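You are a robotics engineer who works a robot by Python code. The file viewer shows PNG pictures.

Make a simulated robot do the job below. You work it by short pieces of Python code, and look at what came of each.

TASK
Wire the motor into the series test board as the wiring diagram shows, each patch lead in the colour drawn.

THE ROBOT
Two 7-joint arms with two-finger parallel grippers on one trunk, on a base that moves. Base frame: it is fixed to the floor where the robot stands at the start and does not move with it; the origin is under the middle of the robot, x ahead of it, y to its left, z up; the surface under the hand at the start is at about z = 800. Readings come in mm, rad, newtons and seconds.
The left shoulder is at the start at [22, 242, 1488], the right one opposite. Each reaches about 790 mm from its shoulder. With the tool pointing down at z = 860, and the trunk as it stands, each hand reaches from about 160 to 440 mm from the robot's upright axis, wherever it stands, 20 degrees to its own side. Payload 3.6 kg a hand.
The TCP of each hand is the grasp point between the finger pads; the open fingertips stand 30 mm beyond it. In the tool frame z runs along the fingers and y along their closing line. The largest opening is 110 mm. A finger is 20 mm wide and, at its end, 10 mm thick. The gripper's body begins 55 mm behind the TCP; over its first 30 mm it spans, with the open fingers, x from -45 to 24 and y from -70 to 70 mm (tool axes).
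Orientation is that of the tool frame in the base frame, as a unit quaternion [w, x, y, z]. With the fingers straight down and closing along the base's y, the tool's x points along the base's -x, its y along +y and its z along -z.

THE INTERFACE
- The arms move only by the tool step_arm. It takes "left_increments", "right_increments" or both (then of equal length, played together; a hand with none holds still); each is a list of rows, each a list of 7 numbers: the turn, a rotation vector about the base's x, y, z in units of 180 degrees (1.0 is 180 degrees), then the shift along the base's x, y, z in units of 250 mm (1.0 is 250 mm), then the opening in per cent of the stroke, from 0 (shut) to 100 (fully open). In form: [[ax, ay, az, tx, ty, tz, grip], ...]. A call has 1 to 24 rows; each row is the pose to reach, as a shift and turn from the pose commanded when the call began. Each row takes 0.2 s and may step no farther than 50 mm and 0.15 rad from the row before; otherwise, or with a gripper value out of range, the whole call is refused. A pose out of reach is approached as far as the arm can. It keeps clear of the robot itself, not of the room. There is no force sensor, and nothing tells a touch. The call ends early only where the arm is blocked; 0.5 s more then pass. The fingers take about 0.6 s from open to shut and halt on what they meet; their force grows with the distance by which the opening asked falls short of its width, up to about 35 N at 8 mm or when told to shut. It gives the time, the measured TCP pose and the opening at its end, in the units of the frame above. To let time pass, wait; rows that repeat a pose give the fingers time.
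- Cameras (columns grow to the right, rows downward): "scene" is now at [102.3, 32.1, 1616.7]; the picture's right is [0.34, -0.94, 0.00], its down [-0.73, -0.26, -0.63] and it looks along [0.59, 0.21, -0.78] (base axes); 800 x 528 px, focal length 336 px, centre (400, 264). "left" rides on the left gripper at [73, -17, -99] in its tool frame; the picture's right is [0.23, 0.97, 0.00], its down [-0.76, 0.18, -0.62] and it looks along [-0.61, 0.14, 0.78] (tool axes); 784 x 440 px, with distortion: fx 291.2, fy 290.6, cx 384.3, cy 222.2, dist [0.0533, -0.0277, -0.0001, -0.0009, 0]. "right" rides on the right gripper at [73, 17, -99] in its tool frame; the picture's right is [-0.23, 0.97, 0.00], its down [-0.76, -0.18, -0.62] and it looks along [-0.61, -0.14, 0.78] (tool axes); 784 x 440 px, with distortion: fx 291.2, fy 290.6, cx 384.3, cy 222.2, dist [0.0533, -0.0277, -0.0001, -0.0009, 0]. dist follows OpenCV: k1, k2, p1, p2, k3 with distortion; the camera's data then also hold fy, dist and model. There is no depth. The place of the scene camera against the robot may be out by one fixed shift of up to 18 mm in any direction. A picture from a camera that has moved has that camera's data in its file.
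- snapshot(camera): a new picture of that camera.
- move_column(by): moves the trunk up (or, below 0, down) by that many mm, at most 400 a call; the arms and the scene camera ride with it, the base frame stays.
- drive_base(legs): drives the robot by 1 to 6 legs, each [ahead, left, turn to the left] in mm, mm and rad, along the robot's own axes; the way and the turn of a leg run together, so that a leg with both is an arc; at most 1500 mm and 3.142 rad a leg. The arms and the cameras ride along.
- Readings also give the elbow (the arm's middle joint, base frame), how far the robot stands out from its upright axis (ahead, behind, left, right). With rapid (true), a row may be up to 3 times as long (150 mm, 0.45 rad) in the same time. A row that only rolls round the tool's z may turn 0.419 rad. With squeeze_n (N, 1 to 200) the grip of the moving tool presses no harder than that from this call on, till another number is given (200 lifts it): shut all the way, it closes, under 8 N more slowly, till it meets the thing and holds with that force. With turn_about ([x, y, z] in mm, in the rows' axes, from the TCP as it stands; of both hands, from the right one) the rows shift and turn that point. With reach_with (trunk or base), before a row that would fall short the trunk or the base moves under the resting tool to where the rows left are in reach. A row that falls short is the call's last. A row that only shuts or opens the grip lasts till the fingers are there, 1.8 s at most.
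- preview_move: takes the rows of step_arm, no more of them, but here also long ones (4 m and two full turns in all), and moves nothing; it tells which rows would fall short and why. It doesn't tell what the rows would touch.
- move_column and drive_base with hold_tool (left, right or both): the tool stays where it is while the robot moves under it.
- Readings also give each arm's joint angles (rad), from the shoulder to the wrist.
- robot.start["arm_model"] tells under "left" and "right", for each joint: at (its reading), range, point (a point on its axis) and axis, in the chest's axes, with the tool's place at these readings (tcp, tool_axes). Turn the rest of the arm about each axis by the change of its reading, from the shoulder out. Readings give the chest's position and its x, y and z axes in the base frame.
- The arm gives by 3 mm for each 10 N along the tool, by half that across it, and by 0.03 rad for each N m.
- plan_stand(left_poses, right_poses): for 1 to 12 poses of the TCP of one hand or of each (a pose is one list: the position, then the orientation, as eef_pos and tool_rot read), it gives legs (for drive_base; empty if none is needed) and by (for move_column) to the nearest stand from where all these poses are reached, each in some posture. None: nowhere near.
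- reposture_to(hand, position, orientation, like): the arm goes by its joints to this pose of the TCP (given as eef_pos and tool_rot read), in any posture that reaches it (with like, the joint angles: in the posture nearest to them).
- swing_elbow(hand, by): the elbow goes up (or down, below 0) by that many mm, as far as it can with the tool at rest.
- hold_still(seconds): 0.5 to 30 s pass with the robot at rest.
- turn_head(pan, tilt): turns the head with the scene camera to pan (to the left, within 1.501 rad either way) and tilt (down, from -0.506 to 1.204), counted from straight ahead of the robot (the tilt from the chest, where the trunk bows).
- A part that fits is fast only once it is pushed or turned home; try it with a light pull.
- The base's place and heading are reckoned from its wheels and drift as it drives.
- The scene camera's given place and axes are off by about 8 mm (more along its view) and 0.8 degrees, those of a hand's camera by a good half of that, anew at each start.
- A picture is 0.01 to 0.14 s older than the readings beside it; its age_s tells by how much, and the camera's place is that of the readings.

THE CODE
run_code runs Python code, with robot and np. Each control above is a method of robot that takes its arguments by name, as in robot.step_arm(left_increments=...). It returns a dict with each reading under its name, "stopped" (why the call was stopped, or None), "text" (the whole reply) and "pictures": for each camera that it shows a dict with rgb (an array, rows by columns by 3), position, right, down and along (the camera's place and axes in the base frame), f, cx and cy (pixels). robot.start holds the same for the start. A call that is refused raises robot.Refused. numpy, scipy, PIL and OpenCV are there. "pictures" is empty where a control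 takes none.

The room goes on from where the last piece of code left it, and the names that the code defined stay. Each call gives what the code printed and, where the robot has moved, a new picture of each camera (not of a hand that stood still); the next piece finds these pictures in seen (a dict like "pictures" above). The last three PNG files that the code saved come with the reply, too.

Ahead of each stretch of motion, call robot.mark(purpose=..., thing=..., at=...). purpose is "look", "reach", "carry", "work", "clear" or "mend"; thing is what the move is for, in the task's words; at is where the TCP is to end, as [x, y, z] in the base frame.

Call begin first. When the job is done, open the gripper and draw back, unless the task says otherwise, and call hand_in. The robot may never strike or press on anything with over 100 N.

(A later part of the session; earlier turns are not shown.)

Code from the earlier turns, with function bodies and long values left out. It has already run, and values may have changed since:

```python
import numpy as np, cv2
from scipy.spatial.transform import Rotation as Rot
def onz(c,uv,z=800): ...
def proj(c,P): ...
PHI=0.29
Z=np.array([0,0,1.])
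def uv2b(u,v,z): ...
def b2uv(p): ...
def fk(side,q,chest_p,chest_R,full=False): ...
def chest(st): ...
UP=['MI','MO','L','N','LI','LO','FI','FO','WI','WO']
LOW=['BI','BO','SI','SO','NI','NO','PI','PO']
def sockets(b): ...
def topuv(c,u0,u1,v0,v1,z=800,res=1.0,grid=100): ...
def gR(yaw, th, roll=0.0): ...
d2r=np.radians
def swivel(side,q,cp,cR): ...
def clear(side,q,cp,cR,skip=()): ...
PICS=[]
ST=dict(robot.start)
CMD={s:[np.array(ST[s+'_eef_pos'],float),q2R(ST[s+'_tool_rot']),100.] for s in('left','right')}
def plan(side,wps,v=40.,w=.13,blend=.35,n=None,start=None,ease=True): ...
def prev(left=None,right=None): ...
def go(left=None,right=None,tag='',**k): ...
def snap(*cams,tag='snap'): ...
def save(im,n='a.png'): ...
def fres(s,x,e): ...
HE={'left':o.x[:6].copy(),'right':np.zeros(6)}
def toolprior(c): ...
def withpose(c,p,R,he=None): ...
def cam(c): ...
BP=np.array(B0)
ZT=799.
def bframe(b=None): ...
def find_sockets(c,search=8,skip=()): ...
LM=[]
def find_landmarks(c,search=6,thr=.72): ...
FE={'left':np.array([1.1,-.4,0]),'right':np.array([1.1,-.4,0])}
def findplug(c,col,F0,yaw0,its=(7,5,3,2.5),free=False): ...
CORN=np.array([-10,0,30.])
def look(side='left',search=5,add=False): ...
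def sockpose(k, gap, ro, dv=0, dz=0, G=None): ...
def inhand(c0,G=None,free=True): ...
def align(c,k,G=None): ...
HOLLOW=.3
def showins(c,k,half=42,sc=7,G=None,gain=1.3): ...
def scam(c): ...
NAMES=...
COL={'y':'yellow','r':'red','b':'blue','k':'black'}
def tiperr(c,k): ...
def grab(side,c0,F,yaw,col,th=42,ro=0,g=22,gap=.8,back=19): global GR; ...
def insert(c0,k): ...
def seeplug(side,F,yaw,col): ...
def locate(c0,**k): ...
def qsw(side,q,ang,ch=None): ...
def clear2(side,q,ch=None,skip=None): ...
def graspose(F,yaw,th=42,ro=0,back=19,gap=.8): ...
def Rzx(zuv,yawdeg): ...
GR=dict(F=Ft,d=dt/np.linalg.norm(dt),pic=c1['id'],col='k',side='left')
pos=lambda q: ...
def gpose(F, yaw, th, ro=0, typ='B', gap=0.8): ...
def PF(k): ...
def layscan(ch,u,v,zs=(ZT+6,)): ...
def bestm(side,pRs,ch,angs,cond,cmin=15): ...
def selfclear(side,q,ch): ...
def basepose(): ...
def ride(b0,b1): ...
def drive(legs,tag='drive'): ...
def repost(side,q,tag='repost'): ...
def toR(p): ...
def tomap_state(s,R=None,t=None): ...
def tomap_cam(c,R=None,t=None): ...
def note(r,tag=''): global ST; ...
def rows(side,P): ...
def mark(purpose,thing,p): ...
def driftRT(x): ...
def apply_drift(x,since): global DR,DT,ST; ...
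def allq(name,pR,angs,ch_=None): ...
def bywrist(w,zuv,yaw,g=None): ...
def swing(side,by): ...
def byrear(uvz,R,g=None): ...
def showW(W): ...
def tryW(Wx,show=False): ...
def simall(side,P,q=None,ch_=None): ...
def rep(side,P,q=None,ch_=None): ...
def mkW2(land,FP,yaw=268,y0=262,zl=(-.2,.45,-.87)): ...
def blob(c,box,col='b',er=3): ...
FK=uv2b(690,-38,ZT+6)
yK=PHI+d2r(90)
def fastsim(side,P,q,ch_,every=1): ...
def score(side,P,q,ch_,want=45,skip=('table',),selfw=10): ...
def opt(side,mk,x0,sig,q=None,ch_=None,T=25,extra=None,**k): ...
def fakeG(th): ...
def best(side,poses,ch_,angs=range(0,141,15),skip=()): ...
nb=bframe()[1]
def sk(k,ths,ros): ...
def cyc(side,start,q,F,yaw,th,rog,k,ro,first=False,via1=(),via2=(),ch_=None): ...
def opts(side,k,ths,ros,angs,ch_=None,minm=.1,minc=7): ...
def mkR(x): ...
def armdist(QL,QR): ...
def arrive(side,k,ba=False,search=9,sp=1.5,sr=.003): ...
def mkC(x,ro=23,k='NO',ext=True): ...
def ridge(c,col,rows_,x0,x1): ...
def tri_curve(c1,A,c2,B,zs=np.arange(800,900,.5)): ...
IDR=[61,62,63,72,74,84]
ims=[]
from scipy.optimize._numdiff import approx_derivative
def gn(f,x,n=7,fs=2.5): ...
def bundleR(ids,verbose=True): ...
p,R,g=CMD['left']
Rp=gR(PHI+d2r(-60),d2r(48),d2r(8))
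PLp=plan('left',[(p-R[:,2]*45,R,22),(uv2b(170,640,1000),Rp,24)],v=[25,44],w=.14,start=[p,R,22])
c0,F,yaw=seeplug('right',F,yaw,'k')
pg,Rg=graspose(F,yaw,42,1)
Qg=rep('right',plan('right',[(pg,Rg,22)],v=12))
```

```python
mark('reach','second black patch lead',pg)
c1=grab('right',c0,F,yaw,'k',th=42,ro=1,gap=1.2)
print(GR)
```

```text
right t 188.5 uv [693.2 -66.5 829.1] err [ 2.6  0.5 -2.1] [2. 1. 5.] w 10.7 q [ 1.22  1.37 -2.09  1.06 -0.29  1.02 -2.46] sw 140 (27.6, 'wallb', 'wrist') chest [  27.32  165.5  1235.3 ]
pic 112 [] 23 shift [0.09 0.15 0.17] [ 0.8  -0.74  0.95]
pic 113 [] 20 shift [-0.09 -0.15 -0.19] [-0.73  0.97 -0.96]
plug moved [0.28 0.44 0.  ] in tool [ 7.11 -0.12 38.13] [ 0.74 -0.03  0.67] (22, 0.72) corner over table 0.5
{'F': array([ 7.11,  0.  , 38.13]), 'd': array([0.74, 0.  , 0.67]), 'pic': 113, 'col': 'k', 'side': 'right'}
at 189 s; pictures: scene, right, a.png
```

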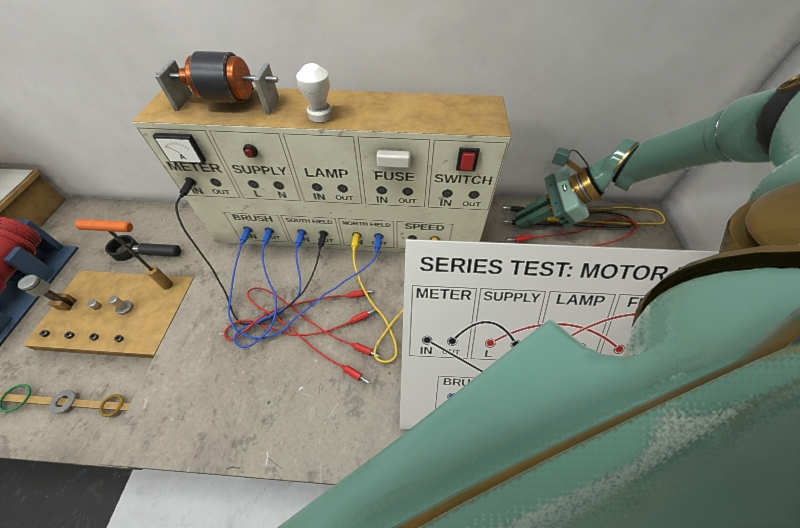

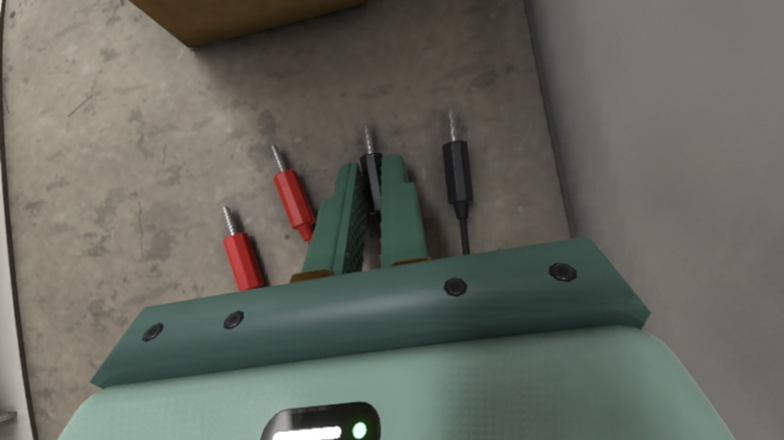

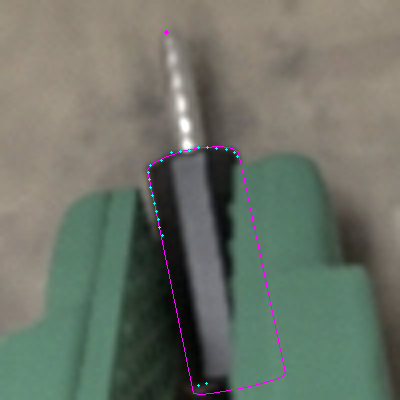

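```python
ch=chest(ST)
opts('right','N',(42,),(-30,-15,0,15),range(60,141,15),minm=.12,minc=12)
for ro in (-30,-15,0):allq('N %d'%ro,sockpose('N',-18,ro),(75,90,105,120))
def stage1(x):
    return [byrear((682,-92,885),CMD['right'][1]),byrear(x[0:3],Rzx((x[3],x[4],-.8),x[5])),byrear(x[6:9],Rzx((x[9],x[10],-.7),x[11]))]
x1=[640,-140,1130,0,.6,85, 580,-80,1400,.2,.6,75]
P1=plan('right',stage1(x1),v=[28,40,40],w=.14);Q1=rep('right',P1)
for i,q in list(enumerate(Q1))[::2]:print(i,b2uv(P1[i][0]).round(),q,round(swivel('right',q,*ch)),clear('right',q,*ch,skip=['table']))
```

```text
N 42 -15 120(m0.20 c16 button) 135(m0.19 c16 button)
  N 42 0 120(m0.33 c17 button) 135(m0.22 c17 button)
  N 42 15 75(m0.15 c20 button) 120(m0.35 c20 button) 135(m0.23 c20 button)
N -30
    75 [ 1.24  0.49 -1.42  1.82  2.87  1.84  1.61] m-0.01 (18.3, 'board', 'upper')
    90 [ 1.46  0.5  -1.7   1.82  3.05  1.73  1.86] m-0.19 (20.3, 'button', 'hand')
    105 [ 1.68  0.45 -1.96  1.82 -3.06  1.59  2.11] m-0.19 (20.3, 'button', 'hand')
    120 [ 1.87  0.35 -2.21  1.82 -2.9   1.44  2.35] m-0.04 (20.3, 'button', 'hand')
N -15
    75 [ 1.3   0.38 -1.42  1.68  2.89  2.06  1.3 ] m-0.03 (17.6, 'button', 'hand')
    90 [ 1.5   0.39 -1.68  1.68 -3.13  1.91  1.55] m-0.27 (17.6, 'button', 'hand')
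    105 [ 1.7   0.34 -1.93  1.68 -2.89  1.73  1.79] m-0.03 (17.5, 'button', 'hand')
    120 [ 1.87  0.26 -2.16  1.68 -2.67  1.53  2.01] m0.19 (17.5, 'button', 'hand')
N 0
    75 [ 1.34  0.25 -1.42  1.49  2.84  2.28  0.97] m0.02 (18.7, 'button', 'hand')
    90 [ 1.52  0.26 -1.67  1.49 -3.12  2.11  1.23] m-0.26 (18.7, 'button', 'hand')
    105 [ 1.69  0.22 -1.91  1.49 -2.82  1.91  1.46] m0.04 (18.7, 'button', 'hand')
    120 [ 1.85  0.15 -2.13  1.49 -2.54  1.69  1.65] m0.32 (18.7, 'button', 'hand')
18 rows; env (30.5, 'wallr', 'upper') 11 self 322 17 margin 0.47 err 0.0 q [ 0.88  1.97  0.06  1.52 -1.58  2.19 -1.23] sw 60
0 [689. -69. 846.] [ 1.28  1.43 -2.1   1.14 -0.36  1.   -2.4 ] 137 (31.7, 'wallb', 'wrist')
2 [682. -81. 898.] [ 1.44  1.6  -2.05  1.3  -0.65  1.04 -2.2 ] 126 (38.1, 'wallb', 'wrist')
4 [672. -94. 967.] [ 1.5   1.78 -1.84  1.46 -0.99  1.18 -1.93] 112 (48.5, 'wallb', 'wrist')
6 [ 660. -108. 1041.] [ 1.48  1.9  -1.6   1.57 -1.21  1.39 -1.77] 101 (41.0, 'wallr', 'upper')
8 [ 648. -119. 1115.] [ 1.45  1.97 -1.35  1.61 -1.34  1.62 -1.68] 93 (33.6, 'wallr', 'upper')
10 [ 634. -118. 1188.] [ 1.43  2.   -1.11  1.64 -1.43  1.81 -1.58] 85 (30.8, 'wallr', 'upper')
12 [ 618. -106. 1261.] [ 1.4   2.   -0.86  1.67 -1.48  1.94 -1.46] 76 (31.9, 'wallr', 'upper')
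14 [ 601.  -90. 1334.] [ 1.29  1.94 -0.51  1.64 -1.57  2.09 -1.34] 65 (40.5, 'wallr', 'upper')
16 [ 585.  -74. 1407.] [ 0.96  1.94 -0.03  1.55 -1.61  2.2  -1.25] 59 (55.7, 'wallr', 'upper')
at 189 s; pictures: none, as the robot has not moved
```

```python
def showQ(side,P,Q,step=2):
    for i in list(range(0,len(Q),step))+[len(Q)-1]:print(i,b2uv(P[i][0]).round(),Q[i],round(swivel(side,Q[i],*ch)),clear(side,Q[i],*ch,skip=['table']),selfclear(side,Q[i],ch))
x1=[640,-130,1130,0,.6,85, 590,-50,1400,.3,.7,70]
P1=plan('right',stage1(x1),v=[28,40,40],w=.14);Q1=rep('right',P1)
P2=plan('right',[byrear((500,190,1430),Rzx((.3,.7,-.65),70)),byrear((310,350,1345),Rzx((.1,.6,-.8),70))],v=42,w=.14,start=P1[-1]);Q2=rep('right',P2,Q1[-1]);showQ('right',P2,Q2)
```

```text
18 rows; env (31.2, 'wallr', 'upper') 11 self 326 12 margin 0.47 err 0.0 q [ 0.88  1.84  0.18  1.61 -1.66  2.09 -0.98] sw 51
14 rows; env (68.2, 'wallr', 'upper') 0 self 110 12 margin 0.02 err 49.2 q [-0.4   2.55  1.41  1.92 -1.37  1.29  0.66] sw 120
0 [ 583.  -23. 1427.] [ 0.81  1.85  0.25  1.66 -1.62  2.02 -0.89] 53 (68.2, 'wallr', 'upper') 324
2 [ 555.   52. 1436.] [ 0.55  1.94  0.46  1.79 -1.44  1.75 -0.6 ] 66 (82.2, 'wallr', 'upper') 294
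4 [ 527.  125. 1445.] [ 0.34  2.09  0.61  1.86 -1.29  1.5  -0.35] 84 (109.2, 'wallr', 'upper') 254
6 [ 491.  192. 1444.] [ 0.21  2.25  0.73  1.92 -1.2   1.3  -0.12] 104 (143.0, 'wallr', 'upper') 210
8 [ 442.  248. 1426.] [ 0.11  2.41  0.83  1.94 -1.09  1.2   0.07] 123 (170.8, 'card', 'upper') 163
10 [ 386.  298. 1400.] [ 0.01  2.55  0.95  1.96 -1.03  1.11  0.29] 136 (170.8, 'card', 'upper') 121
12 [ 329.  348. 1373.] [-0.28  2.55  1.29  1.93 -1.26  1.21  0.59] 126 (170.8, 'card', 'upper') 110
13 [ 317.  360. 1367.] [-0.4   2.55  1.41  1.92 -1.37  1.29  0.66] 120 (170.8, 'card', 'upper') 110
at 189 s; pictures: none, as the robot has not moved
```

```python
def RR_(yaw,th,ro=0): return gR(PHI+d2r(yaw),d2r(th))@Rot.from_rotvec([0,0,d2r(ro)]).as_matrix()
def mk12(x):
    W_=[byrear((682,-92,885),CMD['right'][1]),byrear((x[0],x[1],1130),RR_(*x[2:5])),byrear((x[5],x[6],1400),RR_(*x[7:10])),byrear((x[10],x[11],1430),RR_(*x[12:15])),byrear((300,350,1345),RR_(*x[15:18]))]
    return plan('right',W_,v=[28,40,40,42,42],w=.14)
for x in ([640,-110,85,65,0, 590,-30,70,105,0, 490,200,85,100,0, 100,70,0],[640,-110,85,65,0, 600,-30,55,110,0, 500,220,75,100,0, 90,60,0],[640,-100,85,65,0, 590,-20,60,100,0, 500,220,70,90,0, 80,50,0]):
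    P1=mk12(x);Q1=rep('right',P1)
showQ('right',P1,Q1)
```

```text
30 rows; env (11.0, 'wallr', 'upper') 14 self 58 29 margin 0.02 err 13.9 q [ 0.04  2.55  0.82  2.33 -0.08  0.   -0.37] sw 142
30 rows; env (8.8, 'wallr', 'upper') 13 self 70 29 margin 0.02 err 62.4 q [ 0.21  2.55  0.74  2.25 -0.2   0.2  -0.11] sw 145
30 rows; env (8.5, 'wallr', 'upper') 15 self 64 29 margin 0.02 err 38.1 q [-0.18  2.55  1.24  2.11 -1.37  0.91  0.73] sw 135
0 [689. -69. 846.] [ 1.28  1.43 -2.1   1.14 -0.36  1.   -2.4 ] 137 (31.8, 'wallb', 'wrist') 340
2 [682. -81. 900.] [ 1.44  1.6  -2.04  1.3  -0.66  1.04 -2.19] 125 (38.4, 'wallb', 'wrist') 347
4 [671. -87. 972.] [ 1.51  1.78 -1.9   1.44 -0.81  1.17 -2.08] 114 (53.1, 'wallb', 'wrist') 346
6 [ 658.  -93. 1049.] [ 1.54  1.92 -1.74  1.55 -0.85  1.31 -2.  ] 105 (36.8, 'wallr', 'upper') 339
8 [ 644.  -96. 1126.] [ 1.57  2.03 -1.58  1.62 -0.84  1.41 -1.91] 97 (25.0, 'wallr', 'upper') 331
10 [ 630.  -87. 1201.] [ 1.63  2.13 -1.46  1.74 -0.74  1.34 -1.73] 88 (15.7, 'wallr', 'upper') 317
12 [ 614.  -70. 1276.] [ 1.7   2.21 -1.34  1.9  -0.61  1.12 -1.49] 80 (10.5, 'wallr', 'upper') 301
14 [ 598.  -51. 1350.] [ 1.73  2.25 -1.2   2.05 -0.5   0.84 -1.23] 74 (8.8, 'wallr', 'upper') 289
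16 [ 578.  -14. 1405.] [ 1.68  2.25 -1.04  2.23 -0.41  0.44 -0.95] 74 (8.8, 'wallr', 'upper') 280
18 [ 553.   48. 1431.] [ 1.38  2.22 -0.72  2.29 -0.38  0.3  -0.74] 82 (18.8, 'wallr', 'upper') 254
20 [ 526.  125. 1441.] [ 0.99  2.24 -0.33  2.35 -0.3   0.09 -0.56] 97 (47.4, 'wallr', 'upper') 221
22 [ 491.  195. 1443.] [ 0.67  2.35  0.01  2.38 -0.18 -0.08 -0.42] 116 (91.0, 'wallr', 'upper') 185
24 [ 439.  252. 1428.] [ 0.52  2.55  0.25  2.34 -0.09  0.03 -0.33] 138 (139.6, 'wallr', 'upper') 138
26 [ 377.  298. 1402.] [ 0.42  2.55  0.48  2.29 -0.35  0.22  0.03] 143 (158.1, 'wallr', 'upper') 104
28 [ 315.  345. 1375.] [ 0.02  2.55  1.02  2.15 -1.16  0.69  0.67] 142 (170.8, 'card', 'upper') 70
29 [ 301.  356. 1370.] [-0.18  2.55  1.24  2.11 -1.37  0.91  0.73] 135 (170.8, 'card', 'upper') 64
at 189 s; pictures: none, as the robot has not moved
```

```python
def mk12(x):
    W_=[byrear((682,-92,885),CMD['right'][1]),byrear((np.clip(x[0],540,700),min(x[1],-40),1130),RR_(*x[2:5])),byrear((np.clip(x[5],520,680),min(x[6],10),1370),RR_(*x[7:10])),byrear((np.clip(x[10],470,520),x[11],1430),RR_(*x[12:15])),byrear((300,350,1345),RR_(*x[15:18]))]
    return plan('right',W_,v=[28,42,42,44,44],w=.14)
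ex=lambda Q:max(0,Q[-1][0][1]-1.2)*60+max(0,85-swivel('right',Q[-1][0],*ch))/6
best_=[]
for x in ([640,-60,80,20,0, 640,0,70,15,0, 500,200,70,40,0, 80,40,0],[660,-60,90,10,0, 660,10,90,10,0, 500,200,90,30,0, 90,35,0],[640,-60,60,20,0, 620,10,30,20,0, 500,200,60,35,0, 80,35,0]):
    P1=mk12(x);Q1=rep('right',P1);best_.append((score('right',P1,np.array(ST['right_joint angles']),ch,want=30)[0]+ex([(Q1[-1],0)]),x))
x=min(best_)[1];print(best_)
xK=opt('right',mk12,x,[20,20,15,12,12]*3+[15,12,12],T=50,want=30,extra=ex)
P1=mk12(xK);Q1=rep('right',P1);showQ('right',P1,Q1)
```

```text
28 rows; env (31.8, 'wallb', 'wrist') 0 self 60 27 margin 0.02 err 4.7 q [ 1.98  0.19 -0.82  1.95 -2.54  2.41  0.14] sw 74
28 rows; env (31.8, 'wallb', 'wrist') 0 self 75 27 margin 0.02 err 3.8 q [ 1.95  0.18 -0.79  1.87 -2.45  2.4  -0.04] sw 69
28 rows; env (31.7, 'wallb', 'wrist') 0 self 72 27 margin 0.02 err 3.6 q [ 2.01  0.18 -0.85  1.88 -2.5   2.45  0.1 ] sw 76
[(np.float64(90.5923750233482), [640, -60, 80, 20, 0, 640, 0, 70, 15, 0, 500, 200, 70, 40, 0, 80, 40, 0]), (np.float64(109.87261520393446), [660, -60, 90, 10, 0, 660, 10, 90, 10, 0, 500, 200, 90, 30, 0, 90, 35, 0]), (np.float64(92.90777465683568), [640, -60, 60, 20, 0, 620, 10, 30, 20, 0, 500, 200, 60, 35, 0, 80, 35, 0])]
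opt 392 evals 90.7 -> 28.0 [667.65, -71.93, 84.67, 17.5, 4.18, 612.12, 46.08, 76.27, 45.07, 25.31, 482.23, 186.51, 98.66, 43.67, 10.78, 48.25, 23.58, -71.84]
28 rows; env (31.8, 'wallb', 'wrist') 0 self 61 27 margin 0.46 err 0.0 q [ 2.32  0.12 -1.2   1.67 -2.19  2.39 -0.64] sw 104
0 [689. -69. 846.] [ 1.28  1.43 -2.1   1.14 -0.36  1.   -2.4 ] 137 (31.8, 'wallb', 'wrist') 340
2 [683. -80. 901.] [ 1.44  1.6  -2.04  1.3  -0.66  1.04 -2.18] 125 (37.9, 'wallb', 'wrist') 347
4 [678. -75. 976.] [ 1.5   1.76 -1.77  1.54 -1.19  1.16 -1.69] 107 (44.9, 'wallb', 'wrist') 343
6 [ 675.  -65. 1057.] [ 1.5   1.8  -1.46  1.68 -1.57  1.47 -1.39] 94 (50.3, 'wallb', 'wrist') 338
8 [ 669.  -53. 1138.] [ 1.51  1.72 -1.15  1.71 -1.91  1.92 -1.3 ] 81 (55.8, 'wallb', 'hand') 336
10 [ 657.  -35. 1217.] [ 1.6   1.67 -0.99  1.69 -1.94  2.13 -1.17] 69 (59.0, 'wallb', 'hand') 335
12 [ 642.  -13. 1295.] [ 1.71  1.58 -0.85  1.65 -1.97  2.26 -0.95] 56 (68.8, 'wallb', 'hand') 333
14 [ 622.   14. 1366.] [ 1.83  1.46 -0.73  1.64 -2.02  2.31 -0.65] 43 (87.5, 'wallb', 'hand') 327
16 [ 585.   64. 1409.] [ 1.95  1.28 -0.71  1.65 -2.06  2.4  -0.6 ] 37 (125.3, 'wallb', 'hand') 311
18 [ 535.  130. 1432.] [ 1.99  1.08 -0.7   1.68 -2.03  2.39 -0.56] 37 (148.4, 'card', 'upper') 278
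20 [ 482.  193. 1441.] [ 2.01  0.87 -0.68  1.71 -1.99  2.35 -0.52] 42 (152.6, 'card', 'upper') 229
22 [ 422.  249. 1424.] [ 2.12  0.67 -0.84  1.77 -2.07  2.38 -0.54] 60 (163.9, 'card', 'upper') 165
24 [ 361.  301. 1394.] [ 2.2   0.45 -1.    1.79 -2.14  2.39 -0.55] 82 (170.7, 'card', 'upper') 107
26 [ 299.  354. 1365.] [ 2.3   0.18 -1.16  1.71 -2.18  2.39 -0.61] 100 (170.8, 'card', 'upper') 67
27 [ 285.  366. 1358.] [ 2.32  0.12 -1.2   1.67 -2.19  2.39 -0.64] 104 (170.8, 'card', 'upper') 61
at 189 s; pictures: none, as the robot has not moved
```

```python
def mk12(x):
    W_=[byrear((682,-92,885),CMD['right'][1]),byrear((np.clip(x[0],540,680),min(x[1],-60),1130),RR_(*x[2:5])),byrear((np.clip(x[5],520,572),min(x[6],-15),1370),RR_(*x[7:10])),byrear((np.clip(x[10],465,490),max(x[11],120),1430),RR_(*x[12:15])),byrear((295,345,1345),RR_(*x[15:18]))]
    return plan('right',W_,v=[28,42,42,44,44],w=.14)
ex=lambda Q:max(0,Q[-1][0][1]-1.2)*60+max(0,105-swivel('right',Q[-1][0],*ch))/4
x=xK.copy();x[5:7]=572,-15
xK=opt('right',mk12,x,[20,20,15,12,12]*3+[15,12,12],T=55,want=30,extra=ex)
P1=mk12(xK);Q1=rep('right',P1);showQ('right',P1,Q1)
```

```text
opt 488 evals 28.0 -> 28.0 [684.42, -58.91, 88.98, 15.33, -8.69, 639.31, -7.31, 85.11, 43.2, 27.12, 492.44, 197.18, 107.85, 48.22, 14.25, 44.14, 23.24, -73.85]
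28 rows; env (31.8, 'wallb', 'wrist') 0 self 56 27 margin 0.38 err 0.0 q [ 2.37  0.11 -1.24  1.67 -2.13  2.37 -0.59] sw 108
0 [689. -69. 846.] [ 1.28  1.43 -2.1   1.14 -0.36  1.   -2.4 ] 137 (31.8, 'wallb', 'wrist') 340
2 [683. -80. 902.] [ 1.45  1.6  -2.04  1.31 -0.67  1.04 -2.18] 125 (37.9, 'wallb', 'wrist') 347
4 [680. -71. 979.] [ 1.52  1.74 -1.76  1.53 -1.23  1.2  -1.76] 106 (39.5, 'wallb', 'wrist') 343
6 [ 679.  -56. 1062.] [ 1.54  1.75 -1.46  1.66 -1.64  1.56 -1.57] 92 (41.0, 'wallb', 'wrist') 339
8 [ 670.  -43. 1143.] [ 1.58  1.66 -1.18  1.7  -2.02  2.04 -1.6 ] 79 (50.5, 'wallb', 'wrist') 335
10 [ 648.  -31. 1223.] [ 1.69  1.63 -1.04  1.67 -2.01  2.27 -1.44] 67 (69.4, 'wallb', 'wrist') 335
12 [ 618.  -21. 1300.] [ 1.81  1.59 -0.91  1.66 -2.01  2.43 -1.18] 54 (92.0, 'wallr', 'upper') 332
14 [ 588.   -0. 1369.] [ 1.92  1.49 -0.78  1.67 -1.98  2.45 -0.78] 42 (108.6, 'wallr', 'upper') 319
16 [ 556.   56. 1410.] [ 1.97  1.31 -0.72  1.67 -1.93  2.43 -0.66] 36 (139.8, 'card', 'upper') 296
18 [ 523.  134. 1433.] [ 1.96  1.07 -0.68  1.66 -1.88  2.33 -0.58] 37 (146.4, 'card', 'upper') 277
20 [ 481.  203. 1441.] [ 1.96  0.86 -0.67  1.67 -1.86  2.24 -0.55] 42 (149.5, 'card', 'upper') 237
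22 [ 423.  256. 1422.] [ 2.09  0.68 -0.85  1.74 -1.97  2.29 -0.55] 59 (162.8, 'card', 'upper') 172
24 [ 359.  304. 1393.] [ 2.21  0.46 -1.02  1.78 -2.06  2.33 -0.53] 82 (170.8, 'card', 'upper') 108
26 [ 295.  351. 1364.] [ 2.34  0.18 -1.2   1.7  -2.12  2.37 -0.57] 103 (170.8, 'card', 'upper') 63
27 [ 281.  361. 1358.] [ 2.37  0.11 -1.24  1.67 -2.13  2.37 -0.59] 108 (170.8, 'card', 'upper') 56
at 189 s; pictures: none, as the robot has not moved
```

```python
x=xK
WA=[byrear((682,-92,885),CMD['right'][1]),byrear((680,-65,1130),RR_(*x[2:5])),byrear((578,-20,1385),RR_(*x[7:10]))]
PA=plan('right',WA,v=[28,38,34],w=.14);QA=rep('right',PA);prev(right=PA)
WB=[byrear((490,190,1430),RR_(*x[12:15])),byrear((295,345,1345),RR_(*x[15:18]))]
PB=plan('right',WB,v=42,w=.14,start=PA[-1]);QB=rep('right',PB,QA[-1])
mark('carry','second black patch lead to SUPPLY N',sockpose('N',-18,0)[0]);r=go(right=PA,tag='K2lift')
s=snap('scene');save(cv2.resize(s['rgb'][60:300,440:740],None,fx=4,fy=4,interpolation=cv2.INTER_CUBIC),'z.png')
```

```text
19 rows; env (31.7, 'wallb', 'wrist') 0 self 327 18 margin 0.10 err 0.0 q [ 2.03  1.39 -0.75  1.53 -2.28  2.76 -0.97] sw 31
preview: every row is in reach
14 rows; env (121.7, 'wallb', 'hand') 0 self 56 13 margin 0.15 err 0.0 q [ 2.29  0.08 -1.15  1.67 -2.32  2.53 -0.68] sw 101
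right t 192.8 uv [ 590.3  -13.9 1404.5] err [ 1.4  0.6 -2.5] [ 1.  0. -3.] w 10.7 q [ 2.03  1.4  -0.75  1.54 -2.26  2.74 -0.95] sw 32 (110.6, 'wallb', 'hand') chest [  27.42  165.6  1235.3 ]
at 193 s; pictures: scene, right, z.png
```

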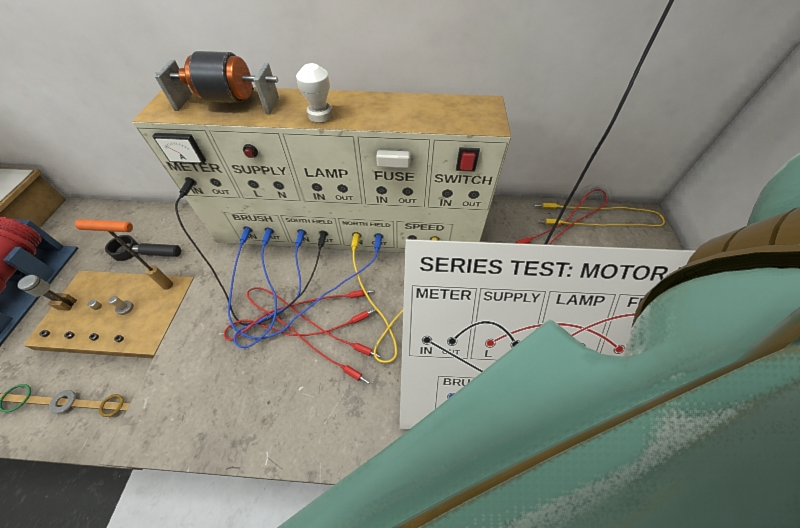

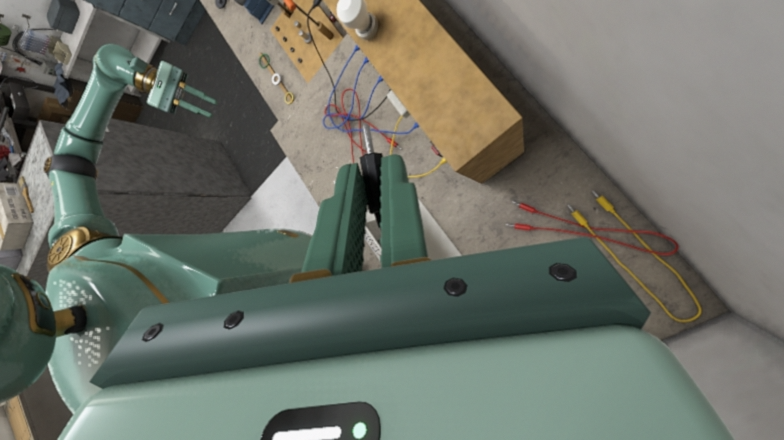

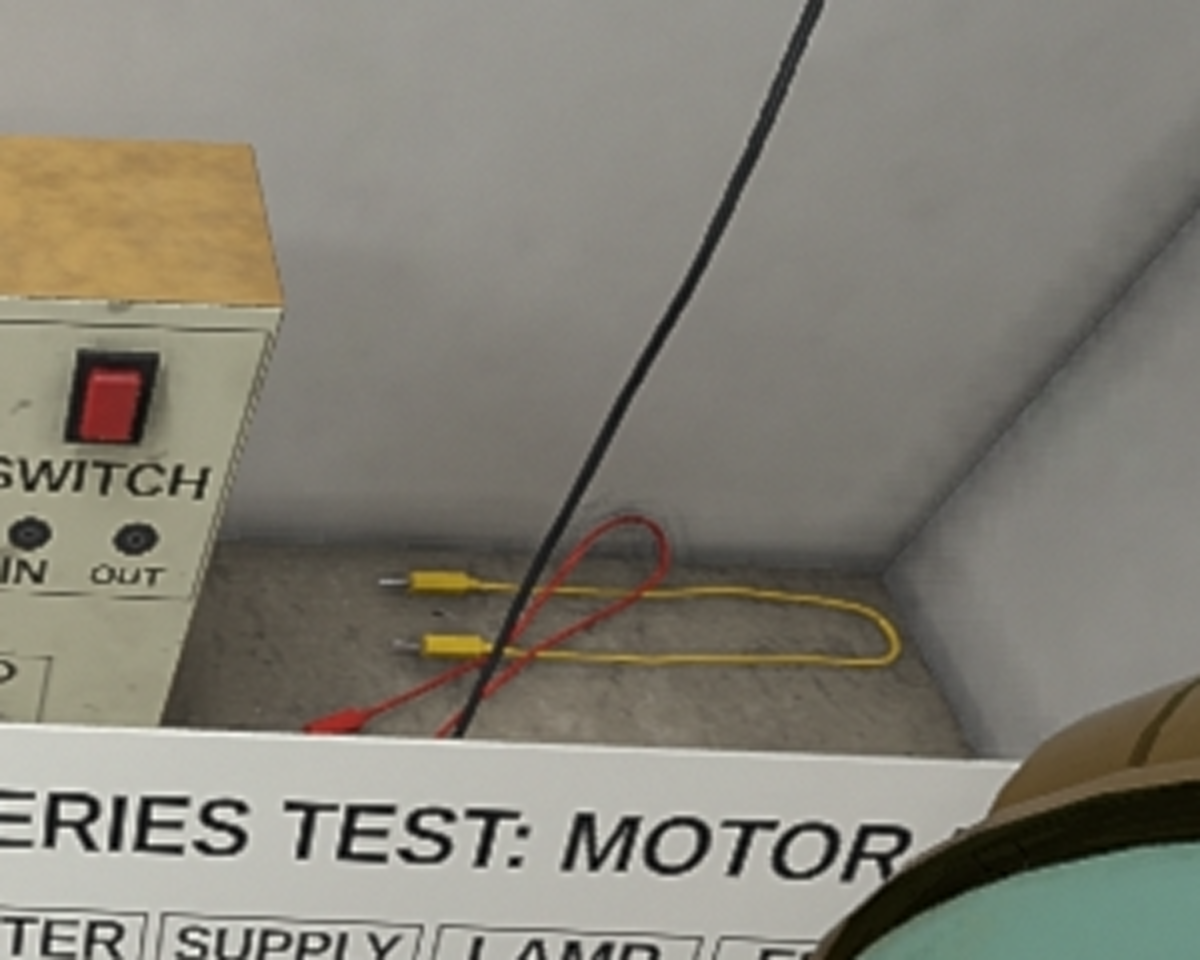

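```python
def mk3(x,ro=None,start=None,ext=True):
    ro=x[12] if ro is None else ro;p1,R1=sockpose('N',8,ro)
    W_=[byrear((292,345,1318),RR_(*xK[15:18])),byrear((np.clip(x[0],230,270),max(x[1],470),1190),RR_(*x[2:5])),byrear((x[5],x[6],x[7]),RR_(*x[8:11])),(p1-nb*35+Z*12,R1),(p1,R1)]
    P_=plan('right',W_,v=[20,36,40,40,20],w=.14,start=start or PB[-1])
    return P_+([(p1+nb*15,R1,0),(p1+nb*30,R1,0)] if ext else [])
PB=plan('right',WB,v=42,w=.14);QB=rep('right',PB)
x3=[250,480,44,25,-70, 380,450,1080,20,35,-30, 0, 0]
for sw in (None,115,125):
    q0=QB[-1] if sw is None else qsw('right',QB[-1],sw);print(sw,q0);Q3=rep('right',mk3(x3),q0)
x3=opt('right',mk3,x3,[15,20,12,10,12,20,20,20,12,10,12,0,5],q=QB[-1],T=35,want=18)
P3=mk3(x3);Q3=rep('right',P3,QB[-1]);showQ('right',P3,Q3)
```

```text
14 rows; env (121.7, 'wallb', 'hand') 0 self 56 13 margin 0.16 err 0.0 q [ 2.3   0.09 -1.16  1.67 -2.3   2.52 -0.67] sw 102
None [ 2.3   0.09 -1.16  1.67 -2.3   2.52 -0.67]
26 rows; env (15.2, 'button', 'hand') 25 self 47 1 margin 0.02 err 0.1 q [ 1.68  0.23 -1.89  1.49 -2.83  1.91  1.44] sw 104
115 [ 2.45  0.14 -1.34  1.67 -1.95  2.22 -0.52]
26 rows; env (15.2, 'button', 'hand') 25 self 47 1 margin 0.02 err 0.1 q [ 1.68  0.23 -1.89  1.49 -2.83  1.91  1.44] sw 104
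125 [ 2.58  0.16 -1.48  1.67 -1.74  2.03 -0.47]
26 rows; env (15.2, 'button', 'hand') 25 self 46 2 margin 0.20 err 0.0 q [ 1.79  0.18 -2.05  1.49 -2.64  1.76  1.58] sw 114
opt 284 evals 178.4 -> 94.6 [258.22, 396.74, 10.79, -11.73, -83.4, 306.69, 502.78, 1172.29, 44.99, 61.66, -10.36, 0.0, 31.53]
29 rows; env (14.6, 'button', 'hand') 28 self 50 1 margin 0.02 err 0.5 q [ 1.71 -0.16 -2.18  0.91 -2.54  2.08  0.85] sw 123
0 [ 280.  361. 1347.] [ 2.27  0.08 -1.16  1.71 -2.31  2.51 -0.64] 101 (170.8, 'card', 'upper') 51
2 [ 274.  391. 1301.] [ 2.13  0.   -1.18  1.64 -2.33  2.49 -0.53] 94 (170.8, 'card', 'upper') 73
4 [ 266.  442. 1251.] [ 1.96 -0.12 -1.19  1.4  -2.33  2.45 -0.45] 85 (168.7, 'card', 'upper') 116
6 [ 263.  482. 1212.] [ 1.83 -0.23 -1.18  1.12 -2.31  2.42 -0.42] 77 (155.8, 'card', 'upper') 137
8 [ 268.  496. 1200.] [ 1.76 -0.19 -1.14  1.33 -2.49  2.29 -0.14] 73 (140.2, 'card', 'upper') 136
10 [ 277.  498. 1199.] [ 1.74 -0.14 -1.17  1.53 -2.68  2.23  0.1 ] 75 (133.3, 'card', 'upper') 111
12 [ 287.  501. 1198.] [ 1.76 -0.11 -1.26  1.68 -2.84  2.18  0.35] 81 (136.9, 'card', 'upper') 82
14 [ 297.  503. 1196.] [ 1.94 -0.09 -1.5   1.79 -2.84  2.03  0.76] 99 (161.8, 'card', 'upper') 61
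16 [ 321.  497. 1178.] [ 2.12 -0.13 -1.78  1.85 -2.84  1.94  1.17] 119 (170.8, 'card', 'upper') 53
18 [ 359.  482. 1142.] [ 2.09 -0.16 -1.86  1.72 -2.74  2.05  1.14] 120 (170.8, 'card', 'upper') 87
20 [ 407.  461. 1092.] [ 2.01 -0.16 -1.96  1.57 -2.66  2.13  1.11] 121 (154.2, 'button', 'hand') 132
22 [ 457.  440. 1042.] [ 1.89 -0.18 -2.07  1.36 -2.59  2.18  1.05] 122 (101.7, 'button', 'hand') 142
24 [ 504.  424. 1000.] [ 1.77 -0.2  -2.17  1.08 -2.53  2.2   0.94] 124 (58.8, 'button', 'hand') 154
26 [531. 424. 990.] [ 1.73 -0.18 -2.18  1.   -2.54  2.14  0.9 ] 123 (36.7, 'button', 'hand') 160
28 [561. 424. 990.] [ 1.71 -0.16 -2.18  0.91 -2.54  2.08  0.85] 123 (14.7, 'button', 'hand') 164
28 [561. 424. 990.] [ 1.71 -0.16 -2.18  0.91 -2.54  2.08  0.85] 123 (14.7, 'button', 'hand') 164
at 193 s; pictures: none, as the robot has not moved
```

```python
prev(right=PB);r=go(right=PB,tag='K2over')
ch=chest(ST);qn=np.array(ST['right_joint angles']);q0=qsw('right',qn,130);dz=fk('right',q0,*ch,True)[2][3][2]-fk('right',qn,*ch,True)[2][3][2];print(dz,q0)
if not r.get('stopped'):swing('right',dz)
s=snap('scene');save(topuv(scam(s),150,620,150,700,z=830,res=.7),'top.png')
```

```text
preview: every row is in reach
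right t 200.8 uv [ 283.2  361.1 1357.8] err [ 2.4  0.3 -0. ] [-0.  4. -3.] w 10.7 q [ 2.33  0.11 -1.2   1.67 -2.21  2.44 -0.63] sw 105 (170.2, 'card', 'upper') chest [  26.03  164.68 1232.9 ]
58.49094988408251 [ 2.65  0.17 -1.56  1.67 -1.64  1.94 -0.47]
right t 202.1 uv [ 283.   361.7 1357.5] err [ 2.   0.8 -0.3] [-0.  4. -3.] w 10.7 q [ 2.62  0.17 -1.52  1.67 -1.68  1.98 -0.47] sw 128 (170.1, 'card', 'upper') chest [  26.13  164.88 1232.9 ]
at 202 s; pictures: scene, right, top.png
```

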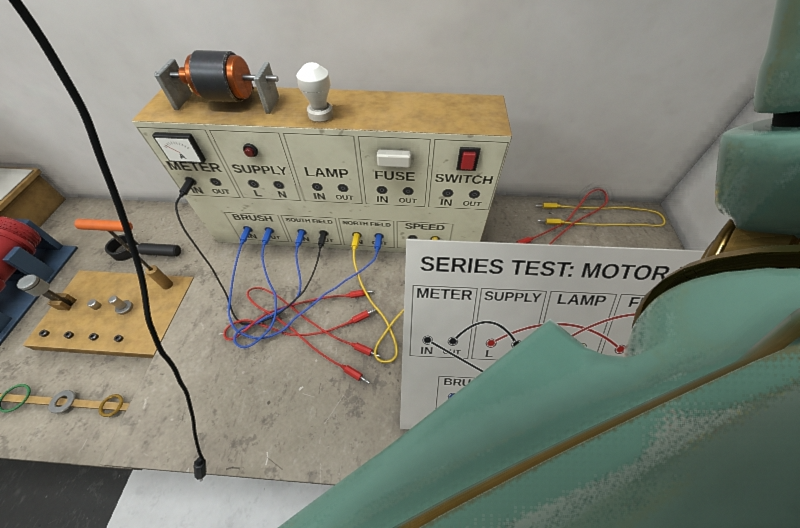

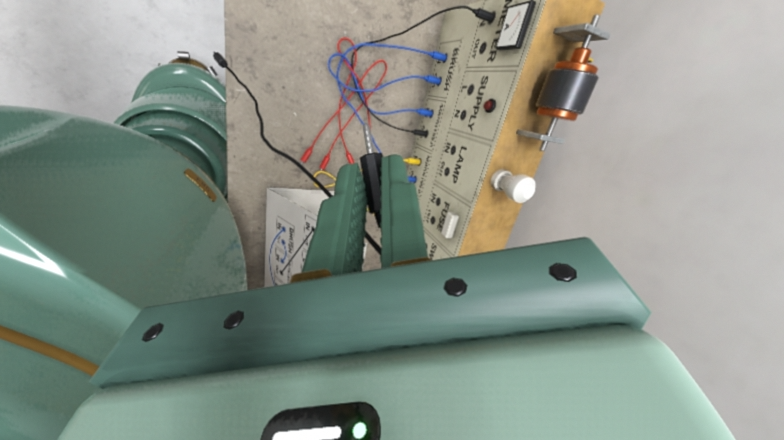

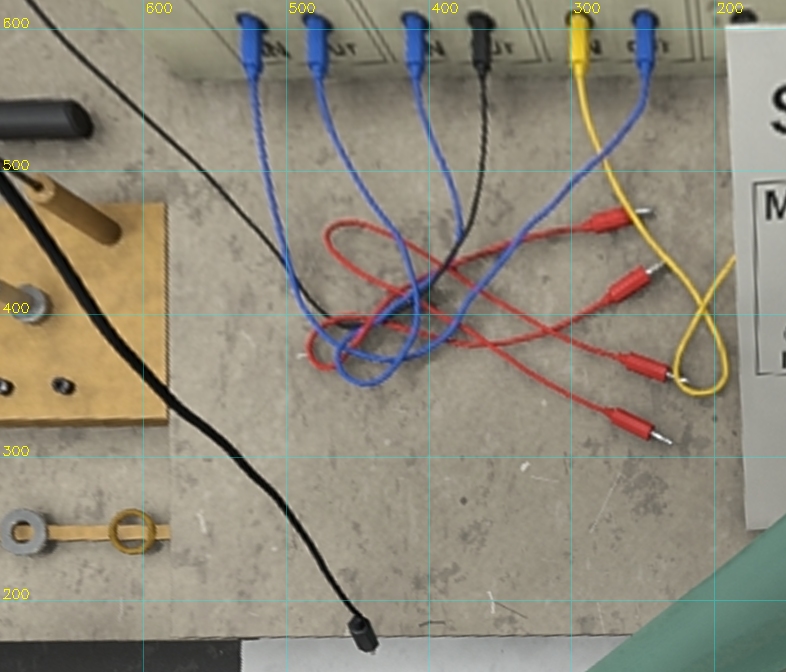

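```python
def track(n,dt,box,col='k',z=859):
    o=[]
    for i in range(n):
        r=robot.hold_still(seconds=dt);note(r,'hold');s=snap('scene');uv,dm=blob(s,box,col);o.append(b2uv(onz(scam(s),np.array(uv,float),z))[:2]);print(round(ST['t'],2),uv,round(dm,1),o[-1].round());PICS.pop()
    return np.array(o)
r=robot.hold_still(seconds=4);note(r,'hold')
o=track(4,.5,(170,352,345,470))
```

```text
210.7 (np.int64(305), np.int64(375)) 2.4 [305. 322.]
211.2 (np.int64(305), np.int64(375)) 2.4 [305. 322.]
211.7 (np.int64(305), np.int64(375)) 2.4 [305. 322.]
212.2 (np.int64(305), np.int64(375)) 2.5 [305. 322.]
at 212 s; pictures: scene
```

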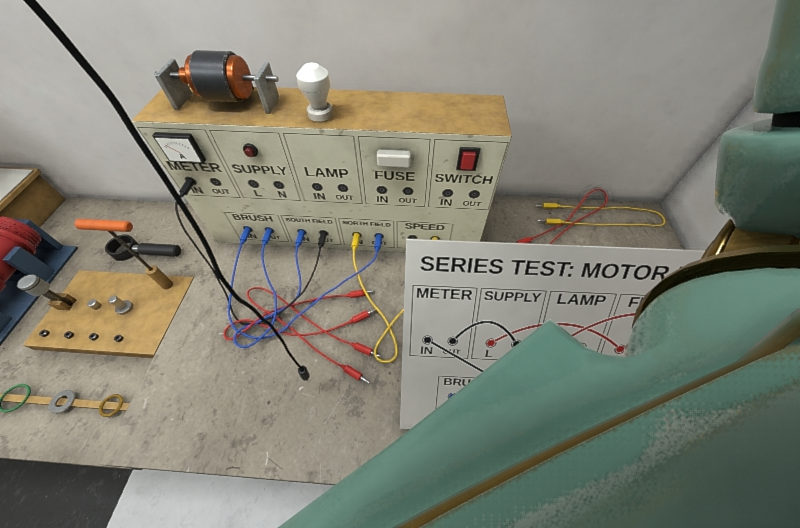

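```python
cr=cam(snap('right'));s=snap('scene');uv,_=blob(s,(280,355,330,400),'k');print(uv,proj(cr,onz(scam(s),np.array(uv,float),859)))
def mk3(x,ro=0,ext=True):
    p1,R1=sockpose('N',8,ro)
    W_=[byrear((280,358,1322),CMD['right'][1]),byrear((x[0],x[1],1180),RR_(*x[2:5])),byrear((x[5],x[6],x[7]),RR_(*x[8:11])),(p1-nb*35+Z*12,R1),(p1,R1)]
    P_=plan('right',W_,v=[12,30,36,40,20],w=.14)
    return P_+([(p1+nb*15,R1,0),(p1+nb*30,R1,0)] if ext else [])
x3=[245,500,44,25,-70, 370,470,1060,20,35,-30]
for ro in (-8,0,8):P3=mk3(x3,ro);Q3=rep('right',P3)
P3=mk3(x3,0);Q3=rep('right',P3);showQ('right',P3,Q3);print(armdist([np.array(ST['left_joint angles'])],Q3))
save(cr['rgb'],'r.png')
```

```text
(np.int64(305), np.int64(375)) [297.75 128.57]
29 rows; env (14.6, 'button', 'hand') 28 self 50 4 margin 0.14 err 0.0 q [ 1.84  0.23 -2.1   1.59 -2.63  1.63  1.8 ] sw 117
28 rows; env (15.2, 'button', 'hand') 27 self 50 4 margin 0.14 err 0.0 q [ 1.85  0.15 -2.14  1.48 -2.53  1.68  1.65] sw 120
28 rows; env (16.8, 'button', 'hand') 27 self 50 4 margin 0.14 err 0.0 q [ 1.86  0.06 -2.18  1.36 -2.44  1.73  1.49] sw 124
28 rows; env (15.2, 'button', 'hand') 27 self 50 4 margin 0.14 err 0.0 q [ 1.85  0.15 -2.14  1.48 -2.53  1.68  1.65] sw 120
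0 [ 278.  364. 1353.] [ 2.61  0.15 -1.52  1.67 -1.68  1.97 -0.45] 128 (170.2, 'card', 'upper') 56
2 [ 266.  378. 1332.] [ 2.58  0.1  -1.52  1.68 -1.7   1.93 -0.38] 128 (170.2, 'card', 'upper') 52
4 [ 256.  416. 1293.] [ 2.5  -0.01 -1.56  1.63 -1.75  1.85 -0.28] 127 (170.2, 'card', 'upper') 50
6 [ 246.  458. 1252.] [ 2.42 -0.13 -1.61  1.54 -1.81  1.77 -0.2 ] 126 (170.2, 'card', 'upper') 55
8 [ 242.  493. 1212.] [ 2.33 -0.24 -1.67  1.45 -1.86  1.71 -0.15] 125 (170.2, 'card', 'upper') 62
10 [ 257.  508. 1177.] [ 2.27 -0.26 -1.73  1.44 -1.94  1.66  0.06] 125 (170.2, 'card', 'upper') 71
12 [ 290.  503. 1148.] [ 2.21 -0.23 -1.8   1.5  -2.04  1.65  0.37] 125 (170.2, 'card', 'upper') 85
14 [ 326.  495. 1119.] [ 2.16 -0.19 -1.87  1.55 -2.13  1.66  0.66] 124 (170.2, 'card', 'upper') 102
16 [ 363.  485. 1091.] [ 2.1  -0.15 -1.93  1.57 -2.22  1.69  0.93] 123 (170.2, 'card', 'upper') 123
18 [ 402.  467. 1064.] [ 2.04 -0.09 -2.    1.6  -2.32  1.72  1.19] 123 (148.7, 'button', 'hand') 140
20 [ 443.  443. 1038.] [ 1.99 -0.02 -2.06  1.63 -2.41  1.76  1.45] 122 (111.1, 'button', 'hand') 144
22 [ 484.  418. 1013.] [ 1.92  0.05 -2.11  1.62 -2.5   1.8   1.68] 122 (77.6, 'button', 'hand') 152
24 [523. 411. 996.] [ 1.88  0.1  -2.13  1.56 -2.53  1.75  1.71] 121 (43.3, 'button', 'hand') 160
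26 [546. 412. 993.] [ 1.86  0.13 -2.14  1.52 -2.53  1.7   1.67] 121 (26.0, 'button', 'hand') 165
27 [561. 412. 993.] [ 1.85  0.15 -2.14  1.48 -2.53  1.68  1.65] 120 (15.2, 'button', 'hand') 168
[256, 246, 236, 224, 213, 205, 198, 194, 178, 162, 153, 151, 150, 149, 151, 157, 167, 179, 192, 199, 208, 219, 231, 243, 254, 259, 268, 278]
at 212 s; pictures: r.png
```

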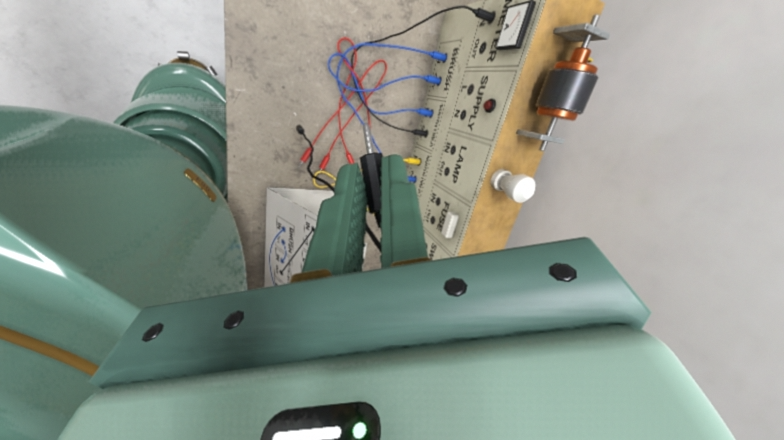

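```python
P3=mk3(x3,8,ext=False);prev(right=P3)
r=go(right=P3[:12],tag='K2land')
if not r.get('stopped'):
    r=go(right=P3[12:],tag='K2N')
    c0=arrive('right','N',search=7)
    s=snap('scene');save(topuv(scam(s),150,620,150,700,z=806,res=.7),'top.png')
```

```text
preview: every row is in reach
right t 215.0 uv [ 271.9  507.1 1160.6] err [ 3.1  0.  -4. ] [3. 3. 4.] w 10.7 q [ 2.24 -0.25 -1.77  1.48 -1.97  1.64  0.2 ] sw 125 (170.1, 'card', 'upper') chest [  26.13  164.98 1232.9 ]
right t 218.2 uv [533.3 412.9 992.3] err [ 2.5 -1.  -0.8] [ 1. -1.  1.] w 10.7 q [ 1.88  0.03 -2.19  1.44 -2.42  1.76  1.56] sw 125 (39.3, 'button', 'hand') chest [  26.13  164.78 1232.9 ]
pic 118 ['MO', 'L', 'N', 'LI', 'LO'] 11 shift [ 0.56  0.68 -0.95] [ 0.31  1.62 -0.02] rms 0.35
tip: gap 5.39 dv -1.29 dz -2.20 | yaw 0.1 pitch -0.1 deg
in hand [ 0.12  0.16 -0.03 -0.15 -0.02] at grasp [ 0.11  0.17 -0.02 -0.15 -0.02]
at 218 s; pictures: scene, right, a.png, top.png
```

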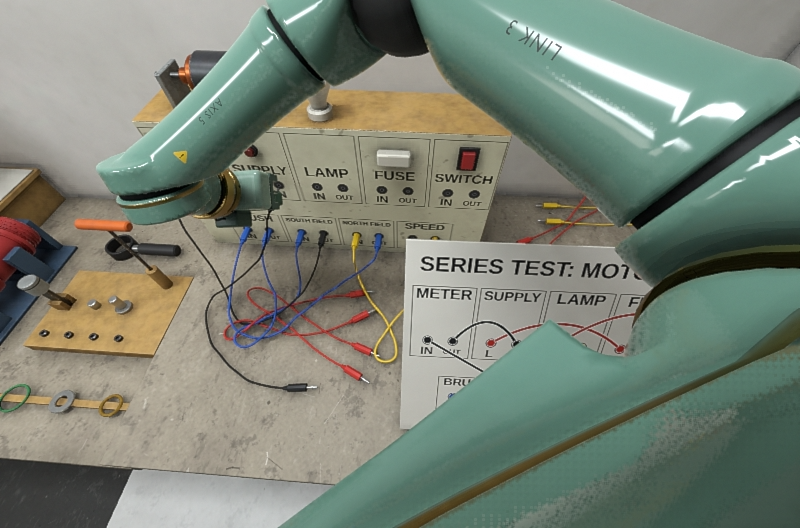

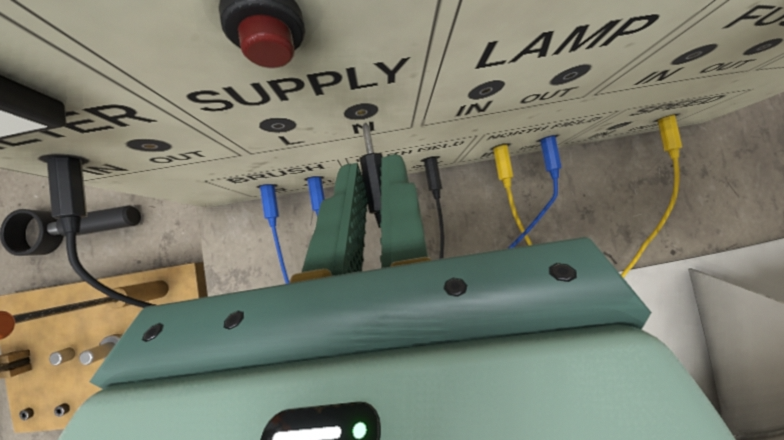

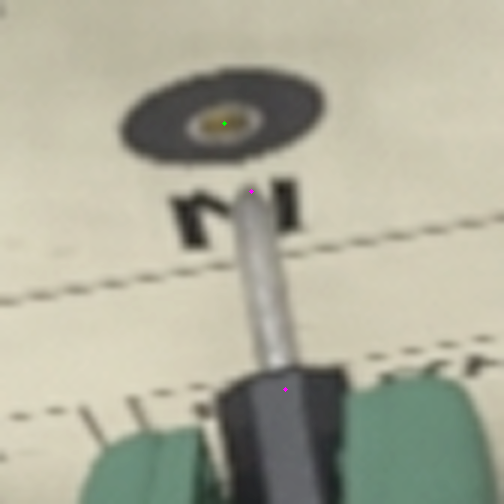

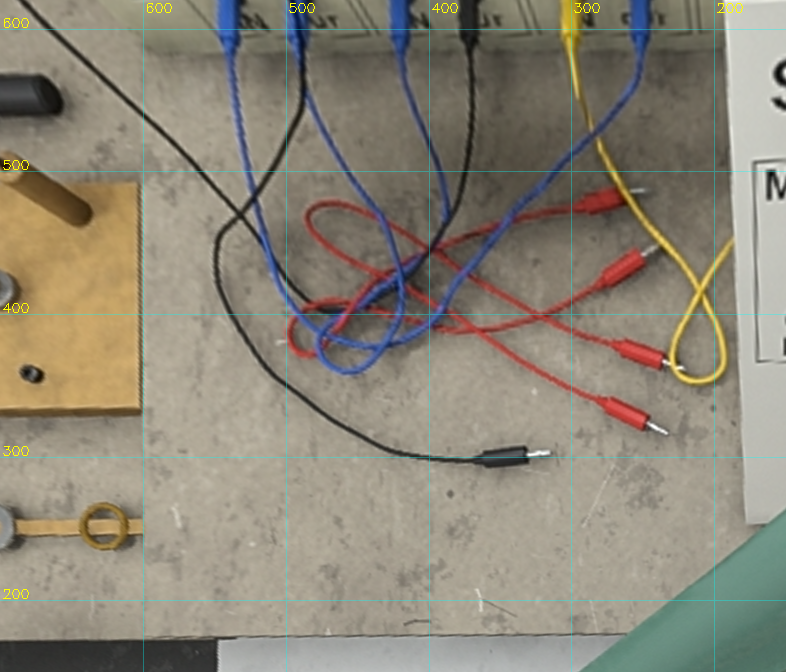

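```python
IDR+=[112,113,118];bundleR(IDR)
c=cam(PICS[113]);tp,tR=c['tp'],c['tR']
def refitGR():
    c=cam(PICS[GR['pic']]);tp,tR=c['tp'],c['tR'];F0=tp+tR@GR['F'];d0=tR@GR['d']
    F2,y2,info=findplug(c,GR['col'],F0,np.arctan2(d0[1],d0[0]),its=(3,2.5));Ft=tR.T@(F2-tp);print('old',GR['F'],'new',Ft,'corner',(tp+tR@CORN)[2]-ZT);return Ft
Ft=refitGR();GR['F']=Ft*[1,0,1]
c=cam(c0);align(c,'N');print(inhand(c0)[0])
```

```text
61 [] 8 [-0.39 -0.04  0.03] [-0.07  0.44  0.02]
62 [] 18 [ 0.57  0.22 -0.17] [0.4  0.05 0.41]
63 [] 12 [-0.14 -0.18  0.22] [-0.3  -0.06 -0.54]
72 ['MI', 'MO', 'L', 'N', 'LI', 'LO', 'FI', 'FO', 'WI', 'WO', 'BI', 'NO', 'PI'] 0 [ 0.11 -0.06 -0.23] [ 0.11  0.   -0.85]
74 ['MI', 'MO', 'L', 'N', 'LI', 'LO', 'BI'] 0 [-0.12 -0.05  0.02] [ 0.05 -0.08  0.3 ]
84 ['BI'] 10 [ 0.91 -0.23  0.54] [-1.13  0.57  1.65]
112 [] 23 [-0.19  0.09  0.48] [ 0.69 -0.46  1.04]
113 [] 20 [-0.38 -0.2   0.04] [-0.6   1.25 -0.83]
118 ['MO', 'L', 'N', 'LI', 'LO'] 11 [ 0.07  0.53 -0.94] [ 0.05  0.9  -0.27]
HE [ 1.44  4.42 -4.74] [-10.69   9.54  -0.65] sd [0.22 0.18 0.32] [0.99 1.02 0.96] FE [ 0.99 -0.25 -0.65] drift [0.51 0.11] 0.3366886683485173 rms 0.56 out 0
old [ 7.11  0.   38.13] new [ 7.01 -0.18 38.37] corner 0.7754548733114461
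tip: gap 5.33 dv -1.35 dz -2.40 | yaw 0.1 pitch -0.0 deg
[ 0.12  0.12 -0.03 -0.15 -0.02]
at 218 s; pictures: none, as the robot has not moved
```

```python
def enter(c0,k,depth=4.5):
    side=c0['cam'];c=cam(c0);gap,lat=tiperr(c,k);nb=bframe()[1];p,R,_=CMD[side]
    mark('work',COL[GR['col']]+' plug into '+NAMES[k],c['tp']-lat+nb*(gap+18))
    gs=[g for g in(([gap-1.2] if np.linalg.norm(lat)>1.6 else [])+[min(max(gap-3,2.5),gap-1.5),1.2,-1.5,-depth]) if g<gap]
    go(**{side:[(p-lat+nb*(gap-g),R,0) for g in gs]},tag='enter')
    c1=look(side);c=locate(c1);align(c,k);print('in hand',inhand(c1)[0]);save(showins(c,k),'e.png');return c1
c1=insert(c0,'N')
```

```text
right t 219.5 uv [542.3 414.1 993.9] err [ 1.8 -1.5 -1.6] [-6.  4.  0.] w 10.7 q [ 1.88  0.04 -2.19  1.41 -2.41  1.75  1.53] sw 125 (31.3, 'button', 'hand') chest [  25.74  164.48 1232.9 ]
pic 120 ['MO', 'L', 'N', 'LI', 'LO'] 7 shift [-1.1   0.35 -0.79] [ 1.03 -0.34 -0.78] rms 0.52
tip: gap -1.87 dv 0.46 dz -0.11 | yaw -0.0 pitch -0.3 deg
in hand [ 0.09  0.09 -0.03 -0.15 -0.02]
CHECK ENTRY
at 220 s; pictures: scene, right, e.png
```

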